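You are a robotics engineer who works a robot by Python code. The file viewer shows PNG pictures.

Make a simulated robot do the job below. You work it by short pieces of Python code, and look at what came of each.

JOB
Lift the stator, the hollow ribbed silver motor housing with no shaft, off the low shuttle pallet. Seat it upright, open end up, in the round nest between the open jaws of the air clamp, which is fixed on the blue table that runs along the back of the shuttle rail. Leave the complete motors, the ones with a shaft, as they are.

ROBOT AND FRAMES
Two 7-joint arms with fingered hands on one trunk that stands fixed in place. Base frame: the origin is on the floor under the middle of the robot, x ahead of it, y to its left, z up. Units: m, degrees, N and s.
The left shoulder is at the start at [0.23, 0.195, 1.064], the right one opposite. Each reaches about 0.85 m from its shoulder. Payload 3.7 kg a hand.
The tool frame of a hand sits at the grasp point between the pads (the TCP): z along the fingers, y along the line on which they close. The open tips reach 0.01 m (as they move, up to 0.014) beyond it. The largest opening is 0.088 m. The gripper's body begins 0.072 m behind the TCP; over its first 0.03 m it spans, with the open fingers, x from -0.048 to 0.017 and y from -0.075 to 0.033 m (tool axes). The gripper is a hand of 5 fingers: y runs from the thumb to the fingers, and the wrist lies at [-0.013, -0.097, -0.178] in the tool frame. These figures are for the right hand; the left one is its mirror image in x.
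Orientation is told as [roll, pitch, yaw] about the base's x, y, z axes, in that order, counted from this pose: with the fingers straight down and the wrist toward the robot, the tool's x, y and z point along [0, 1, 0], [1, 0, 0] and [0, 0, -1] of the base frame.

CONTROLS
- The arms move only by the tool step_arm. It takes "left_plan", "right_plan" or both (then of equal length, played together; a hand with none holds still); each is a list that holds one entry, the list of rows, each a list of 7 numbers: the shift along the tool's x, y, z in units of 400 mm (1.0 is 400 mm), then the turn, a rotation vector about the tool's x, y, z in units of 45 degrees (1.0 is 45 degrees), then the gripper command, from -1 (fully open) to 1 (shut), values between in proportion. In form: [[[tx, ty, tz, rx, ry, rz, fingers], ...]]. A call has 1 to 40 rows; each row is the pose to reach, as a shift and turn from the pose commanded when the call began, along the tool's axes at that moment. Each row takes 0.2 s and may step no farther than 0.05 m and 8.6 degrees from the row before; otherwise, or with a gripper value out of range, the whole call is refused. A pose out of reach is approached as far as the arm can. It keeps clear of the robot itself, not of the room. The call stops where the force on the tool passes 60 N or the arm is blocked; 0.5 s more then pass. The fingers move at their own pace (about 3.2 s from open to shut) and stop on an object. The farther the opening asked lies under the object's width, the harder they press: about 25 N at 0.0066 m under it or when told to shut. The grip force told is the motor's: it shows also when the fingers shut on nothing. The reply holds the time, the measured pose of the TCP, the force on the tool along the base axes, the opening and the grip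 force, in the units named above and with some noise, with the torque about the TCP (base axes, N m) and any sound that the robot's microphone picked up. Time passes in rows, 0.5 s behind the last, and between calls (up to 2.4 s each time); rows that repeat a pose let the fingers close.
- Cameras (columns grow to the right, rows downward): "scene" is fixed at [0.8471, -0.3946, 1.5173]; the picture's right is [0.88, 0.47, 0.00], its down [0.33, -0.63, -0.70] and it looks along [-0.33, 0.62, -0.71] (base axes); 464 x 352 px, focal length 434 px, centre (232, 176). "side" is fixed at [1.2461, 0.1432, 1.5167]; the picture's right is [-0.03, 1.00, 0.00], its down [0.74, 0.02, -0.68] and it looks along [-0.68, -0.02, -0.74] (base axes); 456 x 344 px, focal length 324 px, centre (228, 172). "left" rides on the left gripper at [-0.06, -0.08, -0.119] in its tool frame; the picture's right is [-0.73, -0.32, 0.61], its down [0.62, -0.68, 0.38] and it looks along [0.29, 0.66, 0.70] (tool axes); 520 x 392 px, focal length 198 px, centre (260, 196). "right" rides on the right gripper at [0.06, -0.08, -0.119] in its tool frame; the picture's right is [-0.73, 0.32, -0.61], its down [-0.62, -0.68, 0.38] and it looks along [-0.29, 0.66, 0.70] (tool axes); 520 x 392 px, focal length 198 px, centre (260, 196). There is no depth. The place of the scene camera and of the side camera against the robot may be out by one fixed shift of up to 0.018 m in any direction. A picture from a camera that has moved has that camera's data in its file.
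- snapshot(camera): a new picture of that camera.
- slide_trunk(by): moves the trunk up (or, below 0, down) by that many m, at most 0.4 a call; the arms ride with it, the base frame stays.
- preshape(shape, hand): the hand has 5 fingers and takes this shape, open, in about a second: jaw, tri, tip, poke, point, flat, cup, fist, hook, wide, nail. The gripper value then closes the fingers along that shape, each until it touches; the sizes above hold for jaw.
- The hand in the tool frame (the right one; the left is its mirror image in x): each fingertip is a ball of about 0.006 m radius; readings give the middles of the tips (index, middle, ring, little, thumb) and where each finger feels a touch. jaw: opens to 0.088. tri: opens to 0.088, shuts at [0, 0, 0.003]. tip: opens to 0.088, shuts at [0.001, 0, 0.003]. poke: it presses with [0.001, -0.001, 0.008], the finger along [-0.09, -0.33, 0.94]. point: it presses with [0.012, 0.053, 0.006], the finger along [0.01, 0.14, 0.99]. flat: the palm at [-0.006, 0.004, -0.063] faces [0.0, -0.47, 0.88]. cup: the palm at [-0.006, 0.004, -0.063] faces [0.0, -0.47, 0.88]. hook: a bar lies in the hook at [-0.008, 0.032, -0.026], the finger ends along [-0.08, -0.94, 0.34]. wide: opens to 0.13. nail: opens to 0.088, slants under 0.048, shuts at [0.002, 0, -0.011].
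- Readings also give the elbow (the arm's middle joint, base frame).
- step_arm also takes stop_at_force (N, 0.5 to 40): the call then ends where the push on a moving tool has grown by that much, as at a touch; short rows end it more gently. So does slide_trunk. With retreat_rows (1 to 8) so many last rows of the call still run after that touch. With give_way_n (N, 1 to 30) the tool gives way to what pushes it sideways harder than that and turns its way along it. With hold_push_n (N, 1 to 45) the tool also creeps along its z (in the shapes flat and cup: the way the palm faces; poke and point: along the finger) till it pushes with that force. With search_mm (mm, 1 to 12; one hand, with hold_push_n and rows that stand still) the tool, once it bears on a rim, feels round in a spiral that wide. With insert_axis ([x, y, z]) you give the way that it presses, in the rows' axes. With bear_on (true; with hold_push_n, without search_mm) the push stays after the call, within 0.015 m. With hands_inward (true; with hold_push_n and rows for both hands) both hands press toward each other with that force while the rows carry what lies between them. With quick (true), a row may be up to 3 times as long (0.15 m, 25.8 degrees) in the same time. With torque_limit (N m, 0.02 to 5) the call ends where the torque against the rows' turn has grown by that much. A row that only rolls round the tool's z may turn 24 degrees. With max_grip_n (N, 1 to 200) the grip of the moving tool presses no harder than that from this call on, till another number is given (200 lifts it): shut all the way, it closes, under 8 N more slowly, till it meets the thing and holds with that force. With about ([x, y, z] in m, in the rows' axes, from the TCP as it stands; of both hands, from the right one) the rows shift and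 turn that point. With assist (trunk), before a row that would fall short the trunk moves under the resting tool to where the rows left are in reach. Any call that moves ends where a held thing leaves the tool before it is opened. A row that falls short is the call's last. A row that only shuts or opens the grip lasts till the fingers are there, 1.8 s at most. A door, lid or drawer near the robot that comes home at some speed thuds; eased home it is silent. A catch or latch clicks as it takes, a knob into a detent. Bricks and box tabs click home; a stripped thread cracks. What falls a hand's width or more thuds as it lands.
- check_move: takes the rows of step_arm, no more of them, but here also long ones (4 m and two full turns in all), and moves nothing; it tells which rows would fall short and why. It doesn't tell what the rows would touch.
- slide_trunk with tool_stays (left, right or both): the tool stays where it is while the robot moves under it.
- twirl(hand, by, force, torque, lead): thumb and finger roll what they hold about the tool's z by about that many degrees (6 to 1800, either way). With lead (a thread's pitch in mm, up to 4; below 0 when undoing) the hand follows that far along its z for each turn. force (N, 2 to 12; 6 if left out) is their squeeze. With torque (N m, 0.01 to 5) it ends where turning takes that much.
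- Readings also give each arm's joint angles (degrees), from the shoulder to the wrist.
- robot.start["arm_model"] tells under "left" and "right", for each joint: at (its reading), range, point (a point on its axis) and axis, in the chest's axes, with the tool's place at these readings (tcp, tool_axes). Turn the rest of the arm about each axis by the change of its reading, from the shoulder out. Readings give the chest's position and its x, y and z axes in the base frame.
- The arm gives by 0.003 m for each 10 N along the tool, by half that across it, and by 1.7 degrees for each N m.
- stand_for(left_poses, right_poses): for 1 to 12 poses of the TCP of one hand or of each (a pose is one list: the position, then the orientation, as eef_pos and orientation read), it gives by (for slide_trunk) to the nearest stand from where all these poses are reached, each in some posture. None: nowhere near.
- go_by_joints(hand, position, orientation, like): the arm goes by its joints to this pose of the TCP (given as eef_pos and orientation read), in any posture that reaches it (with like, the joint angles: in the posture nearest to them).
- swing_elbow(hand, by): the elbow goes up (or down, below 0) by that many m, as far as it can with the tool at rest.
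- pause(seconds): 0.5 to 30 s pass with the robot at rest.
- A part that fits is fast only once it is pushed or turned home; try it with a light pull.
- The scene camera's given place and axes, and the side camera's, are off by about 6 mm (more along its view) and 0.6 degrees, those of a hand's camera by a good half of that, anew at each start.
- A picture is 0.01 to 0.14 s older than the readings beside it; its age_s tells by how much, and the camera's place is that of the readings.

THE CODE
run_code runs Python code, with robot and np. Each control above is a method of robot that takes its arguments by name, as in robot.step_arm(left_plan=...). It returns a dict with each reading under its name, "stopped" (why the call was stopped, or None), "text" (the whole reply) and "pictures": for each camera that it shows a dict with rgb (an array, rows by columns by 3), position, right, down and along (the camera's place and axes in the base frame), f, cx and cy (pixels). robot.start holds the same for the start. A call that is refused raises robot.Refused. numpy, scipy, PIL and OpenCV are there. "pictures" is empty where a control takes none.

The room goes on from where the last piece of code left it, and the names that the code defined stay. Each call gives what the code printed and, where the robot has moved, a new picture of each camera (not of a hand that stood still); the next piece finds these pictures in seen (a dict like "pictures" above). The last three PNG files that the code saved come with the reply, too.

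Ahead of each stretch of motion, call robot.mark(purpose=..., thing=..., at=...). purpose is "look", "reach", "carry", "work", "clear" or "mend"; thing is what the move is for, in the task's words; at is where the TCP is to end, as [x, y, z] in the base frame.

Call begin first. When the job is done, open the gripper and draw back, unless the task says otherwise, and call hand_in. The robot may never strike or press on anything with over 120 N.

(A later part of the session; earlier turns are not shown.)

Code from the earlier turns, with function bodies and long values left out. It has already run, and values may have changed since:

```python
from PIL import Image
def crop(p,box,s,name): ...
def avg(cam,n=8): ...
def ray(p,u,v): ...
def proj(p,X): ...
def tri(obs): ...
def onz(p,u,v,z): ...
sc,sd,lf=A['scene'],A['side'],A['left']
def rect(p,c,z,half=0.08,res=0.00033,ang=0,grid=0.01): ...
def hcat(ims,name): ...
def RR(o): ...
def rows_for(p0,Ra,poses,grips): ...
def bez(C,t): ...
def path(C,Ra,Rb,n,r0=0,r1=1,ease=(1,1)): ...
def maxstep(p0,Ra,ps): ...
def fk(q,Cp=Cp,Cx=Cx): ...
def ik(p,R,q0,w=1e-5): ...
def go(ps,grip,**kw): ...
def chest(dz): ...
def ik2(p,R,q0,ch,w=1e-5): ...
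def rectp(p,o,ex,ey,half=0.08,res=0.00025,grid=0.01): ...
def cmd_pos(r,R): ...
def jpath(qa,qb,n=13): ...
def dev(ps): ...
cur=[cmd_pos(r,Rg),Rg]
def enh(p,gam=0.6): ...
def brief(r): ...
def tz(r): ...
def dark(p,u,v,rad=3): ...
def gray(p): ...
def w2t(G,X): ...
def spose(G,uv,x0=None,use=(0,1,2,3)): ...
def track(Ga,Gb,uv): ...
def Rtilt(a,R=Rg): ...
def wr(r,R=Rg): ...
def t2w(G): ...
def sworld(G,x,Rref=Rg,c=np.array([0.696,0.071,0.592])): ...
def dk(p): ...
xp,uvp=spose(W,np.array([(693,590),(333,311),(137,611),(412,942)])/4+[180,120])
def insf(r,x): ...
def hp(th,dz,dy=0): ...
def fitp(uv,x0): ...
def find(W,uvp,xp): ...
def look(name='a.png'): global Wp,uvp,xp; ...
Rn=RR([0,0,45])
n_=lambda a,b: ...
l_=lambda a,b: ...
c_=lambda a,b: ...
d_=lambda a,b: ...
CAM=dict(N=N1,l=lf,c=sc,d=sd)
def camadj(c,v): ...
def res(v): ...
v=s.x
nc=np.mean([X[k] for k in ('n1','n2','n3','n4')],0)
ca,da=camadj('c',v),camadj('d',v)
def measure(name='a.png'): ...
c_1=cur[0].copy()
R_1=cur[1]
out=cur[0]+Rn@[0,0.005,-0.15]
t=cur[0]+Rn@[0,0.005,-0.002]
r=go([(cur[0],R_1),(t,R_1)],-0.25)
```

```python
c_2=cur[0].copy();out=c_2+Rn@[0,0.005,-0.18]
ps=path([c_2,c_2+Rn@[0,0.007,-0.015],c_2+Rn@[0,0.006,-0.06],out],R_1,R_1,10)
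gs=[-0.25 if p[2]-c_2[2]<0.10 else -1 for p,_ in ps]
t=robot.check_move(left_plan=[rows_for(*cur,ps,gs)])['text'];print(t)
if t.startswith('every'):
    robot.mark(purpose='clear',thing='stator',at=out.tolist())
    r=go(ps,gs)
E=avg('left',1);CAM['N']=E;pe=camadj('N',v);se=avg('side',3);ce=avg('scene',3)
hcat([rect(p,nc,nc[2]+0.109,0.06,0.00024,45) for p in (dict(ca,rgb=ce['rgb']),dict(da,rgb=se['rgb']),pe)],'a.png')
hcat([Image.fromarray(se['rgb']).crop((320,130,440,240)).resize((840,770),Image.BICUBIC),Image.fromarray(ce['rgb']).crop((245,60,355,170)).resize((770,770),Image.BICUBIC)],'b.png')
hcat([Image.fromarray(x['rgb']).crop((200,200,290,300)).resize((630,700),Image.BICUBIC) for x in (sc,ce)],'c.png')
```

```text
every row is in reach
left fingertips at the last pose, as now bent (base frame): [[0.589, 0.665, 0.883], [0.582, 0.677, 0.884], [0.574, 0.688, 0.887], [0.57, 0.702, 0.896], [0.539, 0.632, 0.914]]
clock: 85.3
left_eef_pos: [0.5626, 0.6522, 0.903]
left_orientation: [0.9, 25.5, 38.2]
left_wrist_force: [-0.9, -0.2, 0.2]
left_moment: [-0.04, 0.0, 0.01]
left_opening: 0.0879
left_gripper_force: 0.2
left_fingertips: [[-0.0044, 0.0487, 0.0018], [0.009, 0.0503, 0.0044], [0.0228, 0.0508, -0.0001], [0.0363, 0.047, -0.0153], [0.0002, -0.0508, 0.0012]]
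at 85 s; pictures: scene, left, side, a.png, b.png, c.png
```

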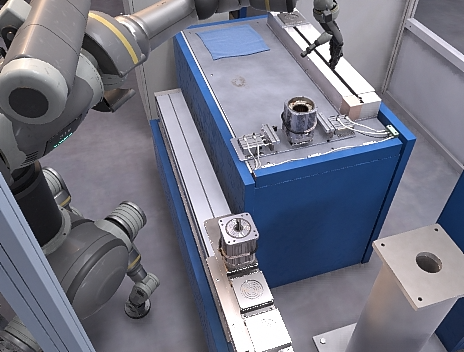

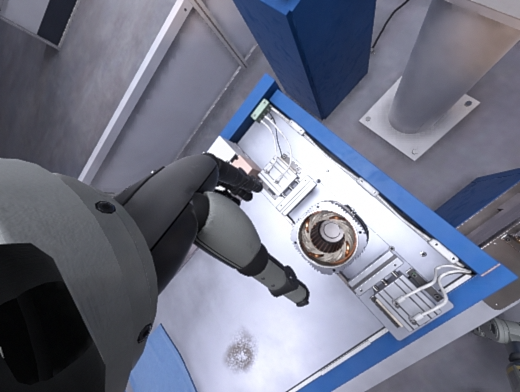

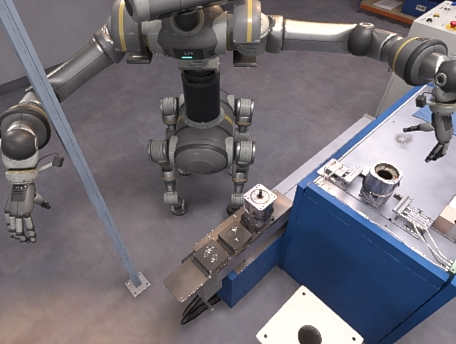

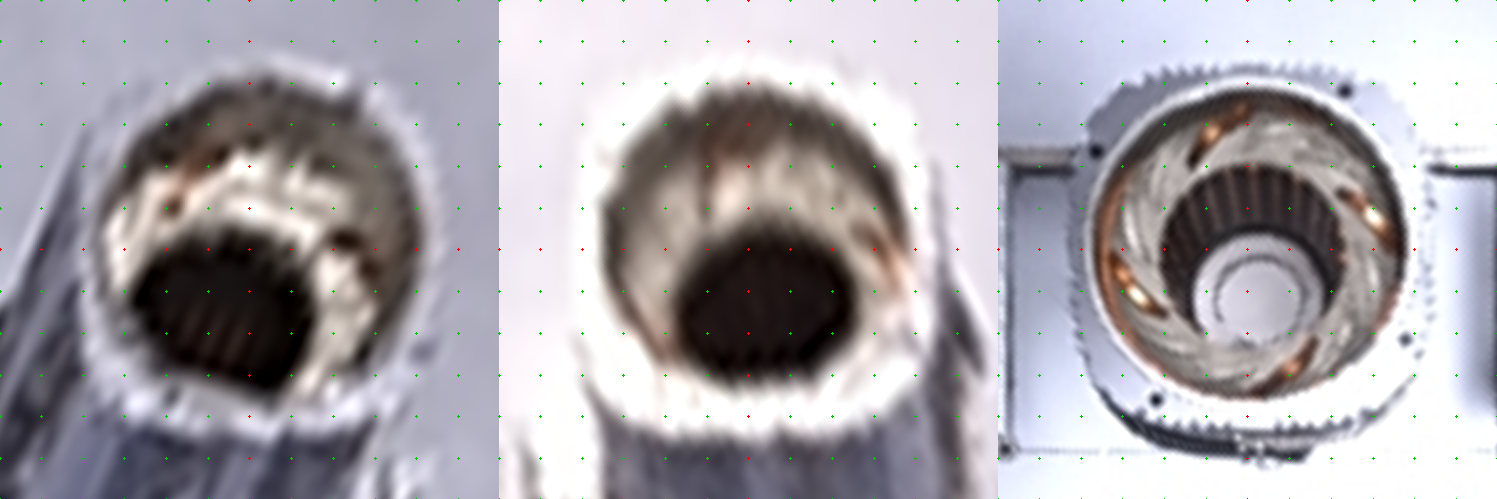

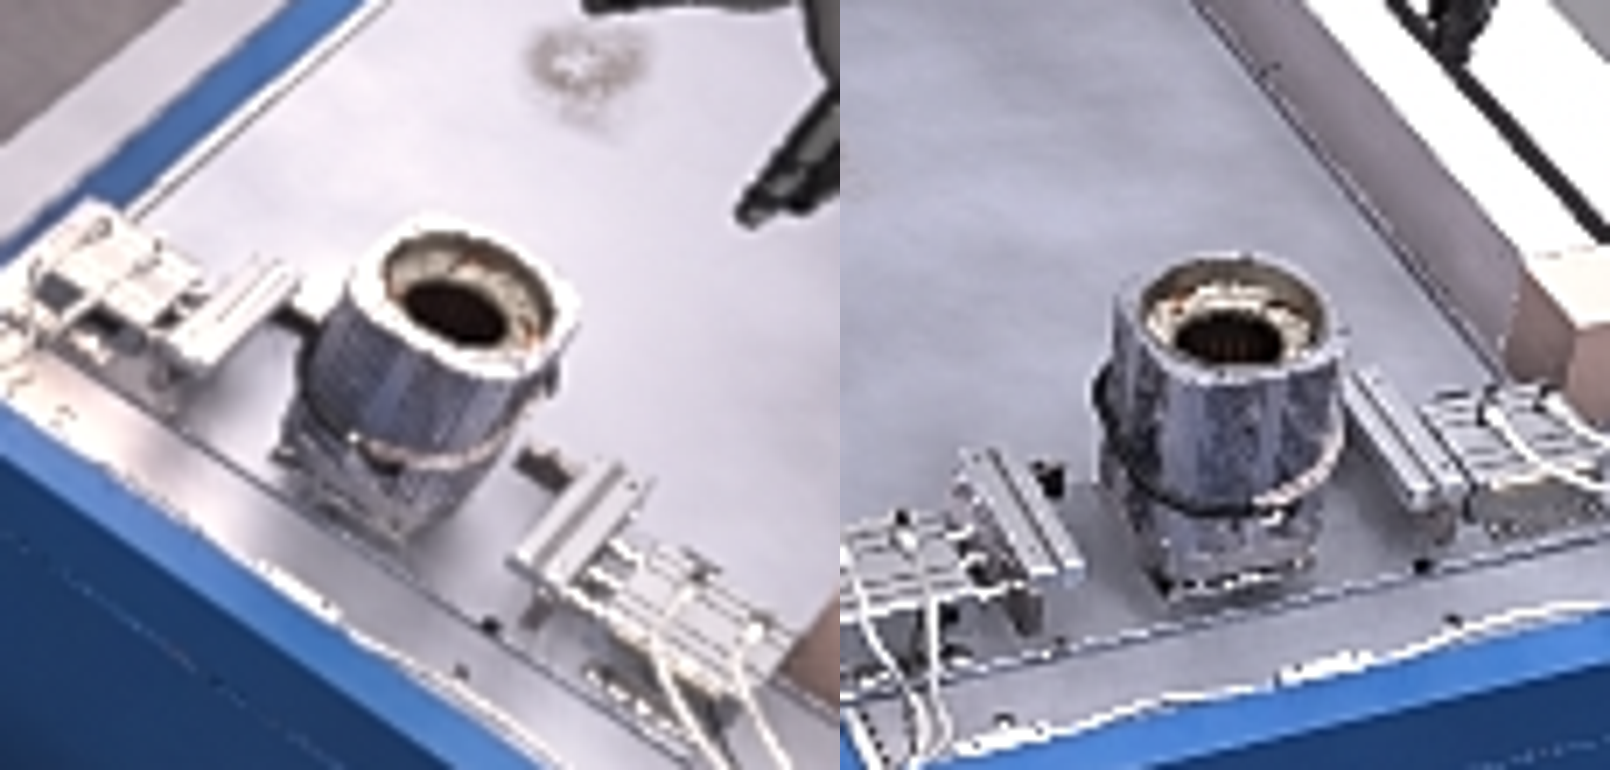

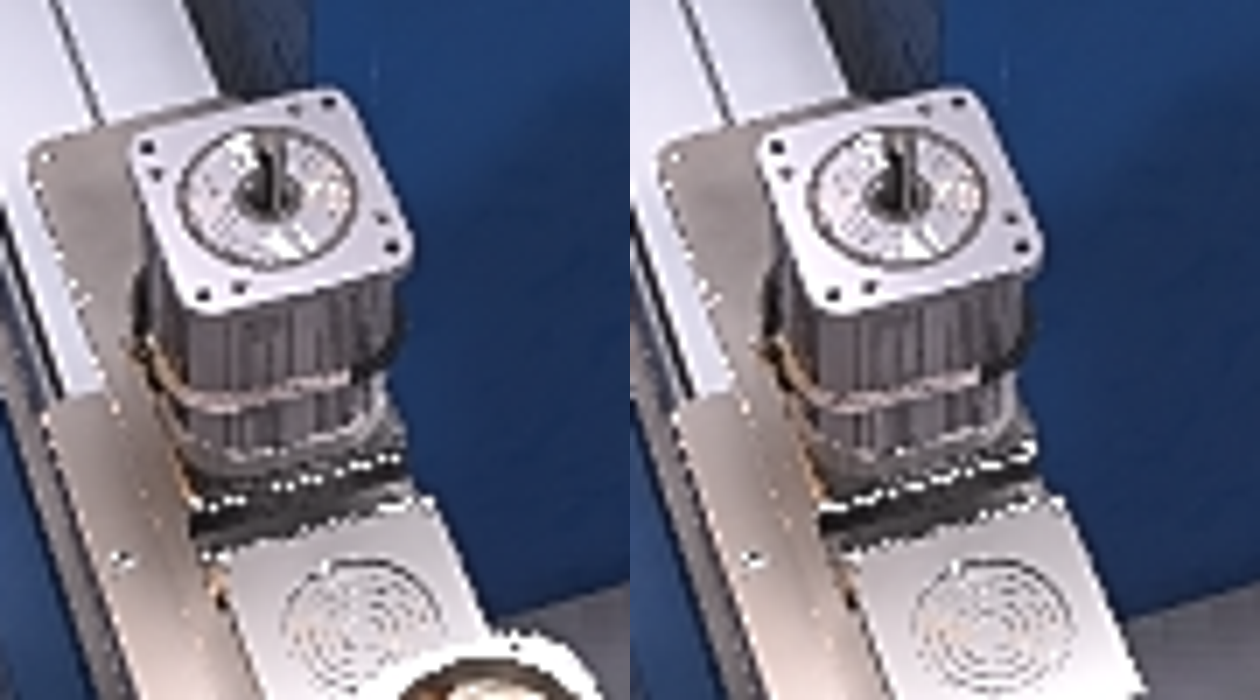

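Request:
hand_in()

```text
Handed in.
```

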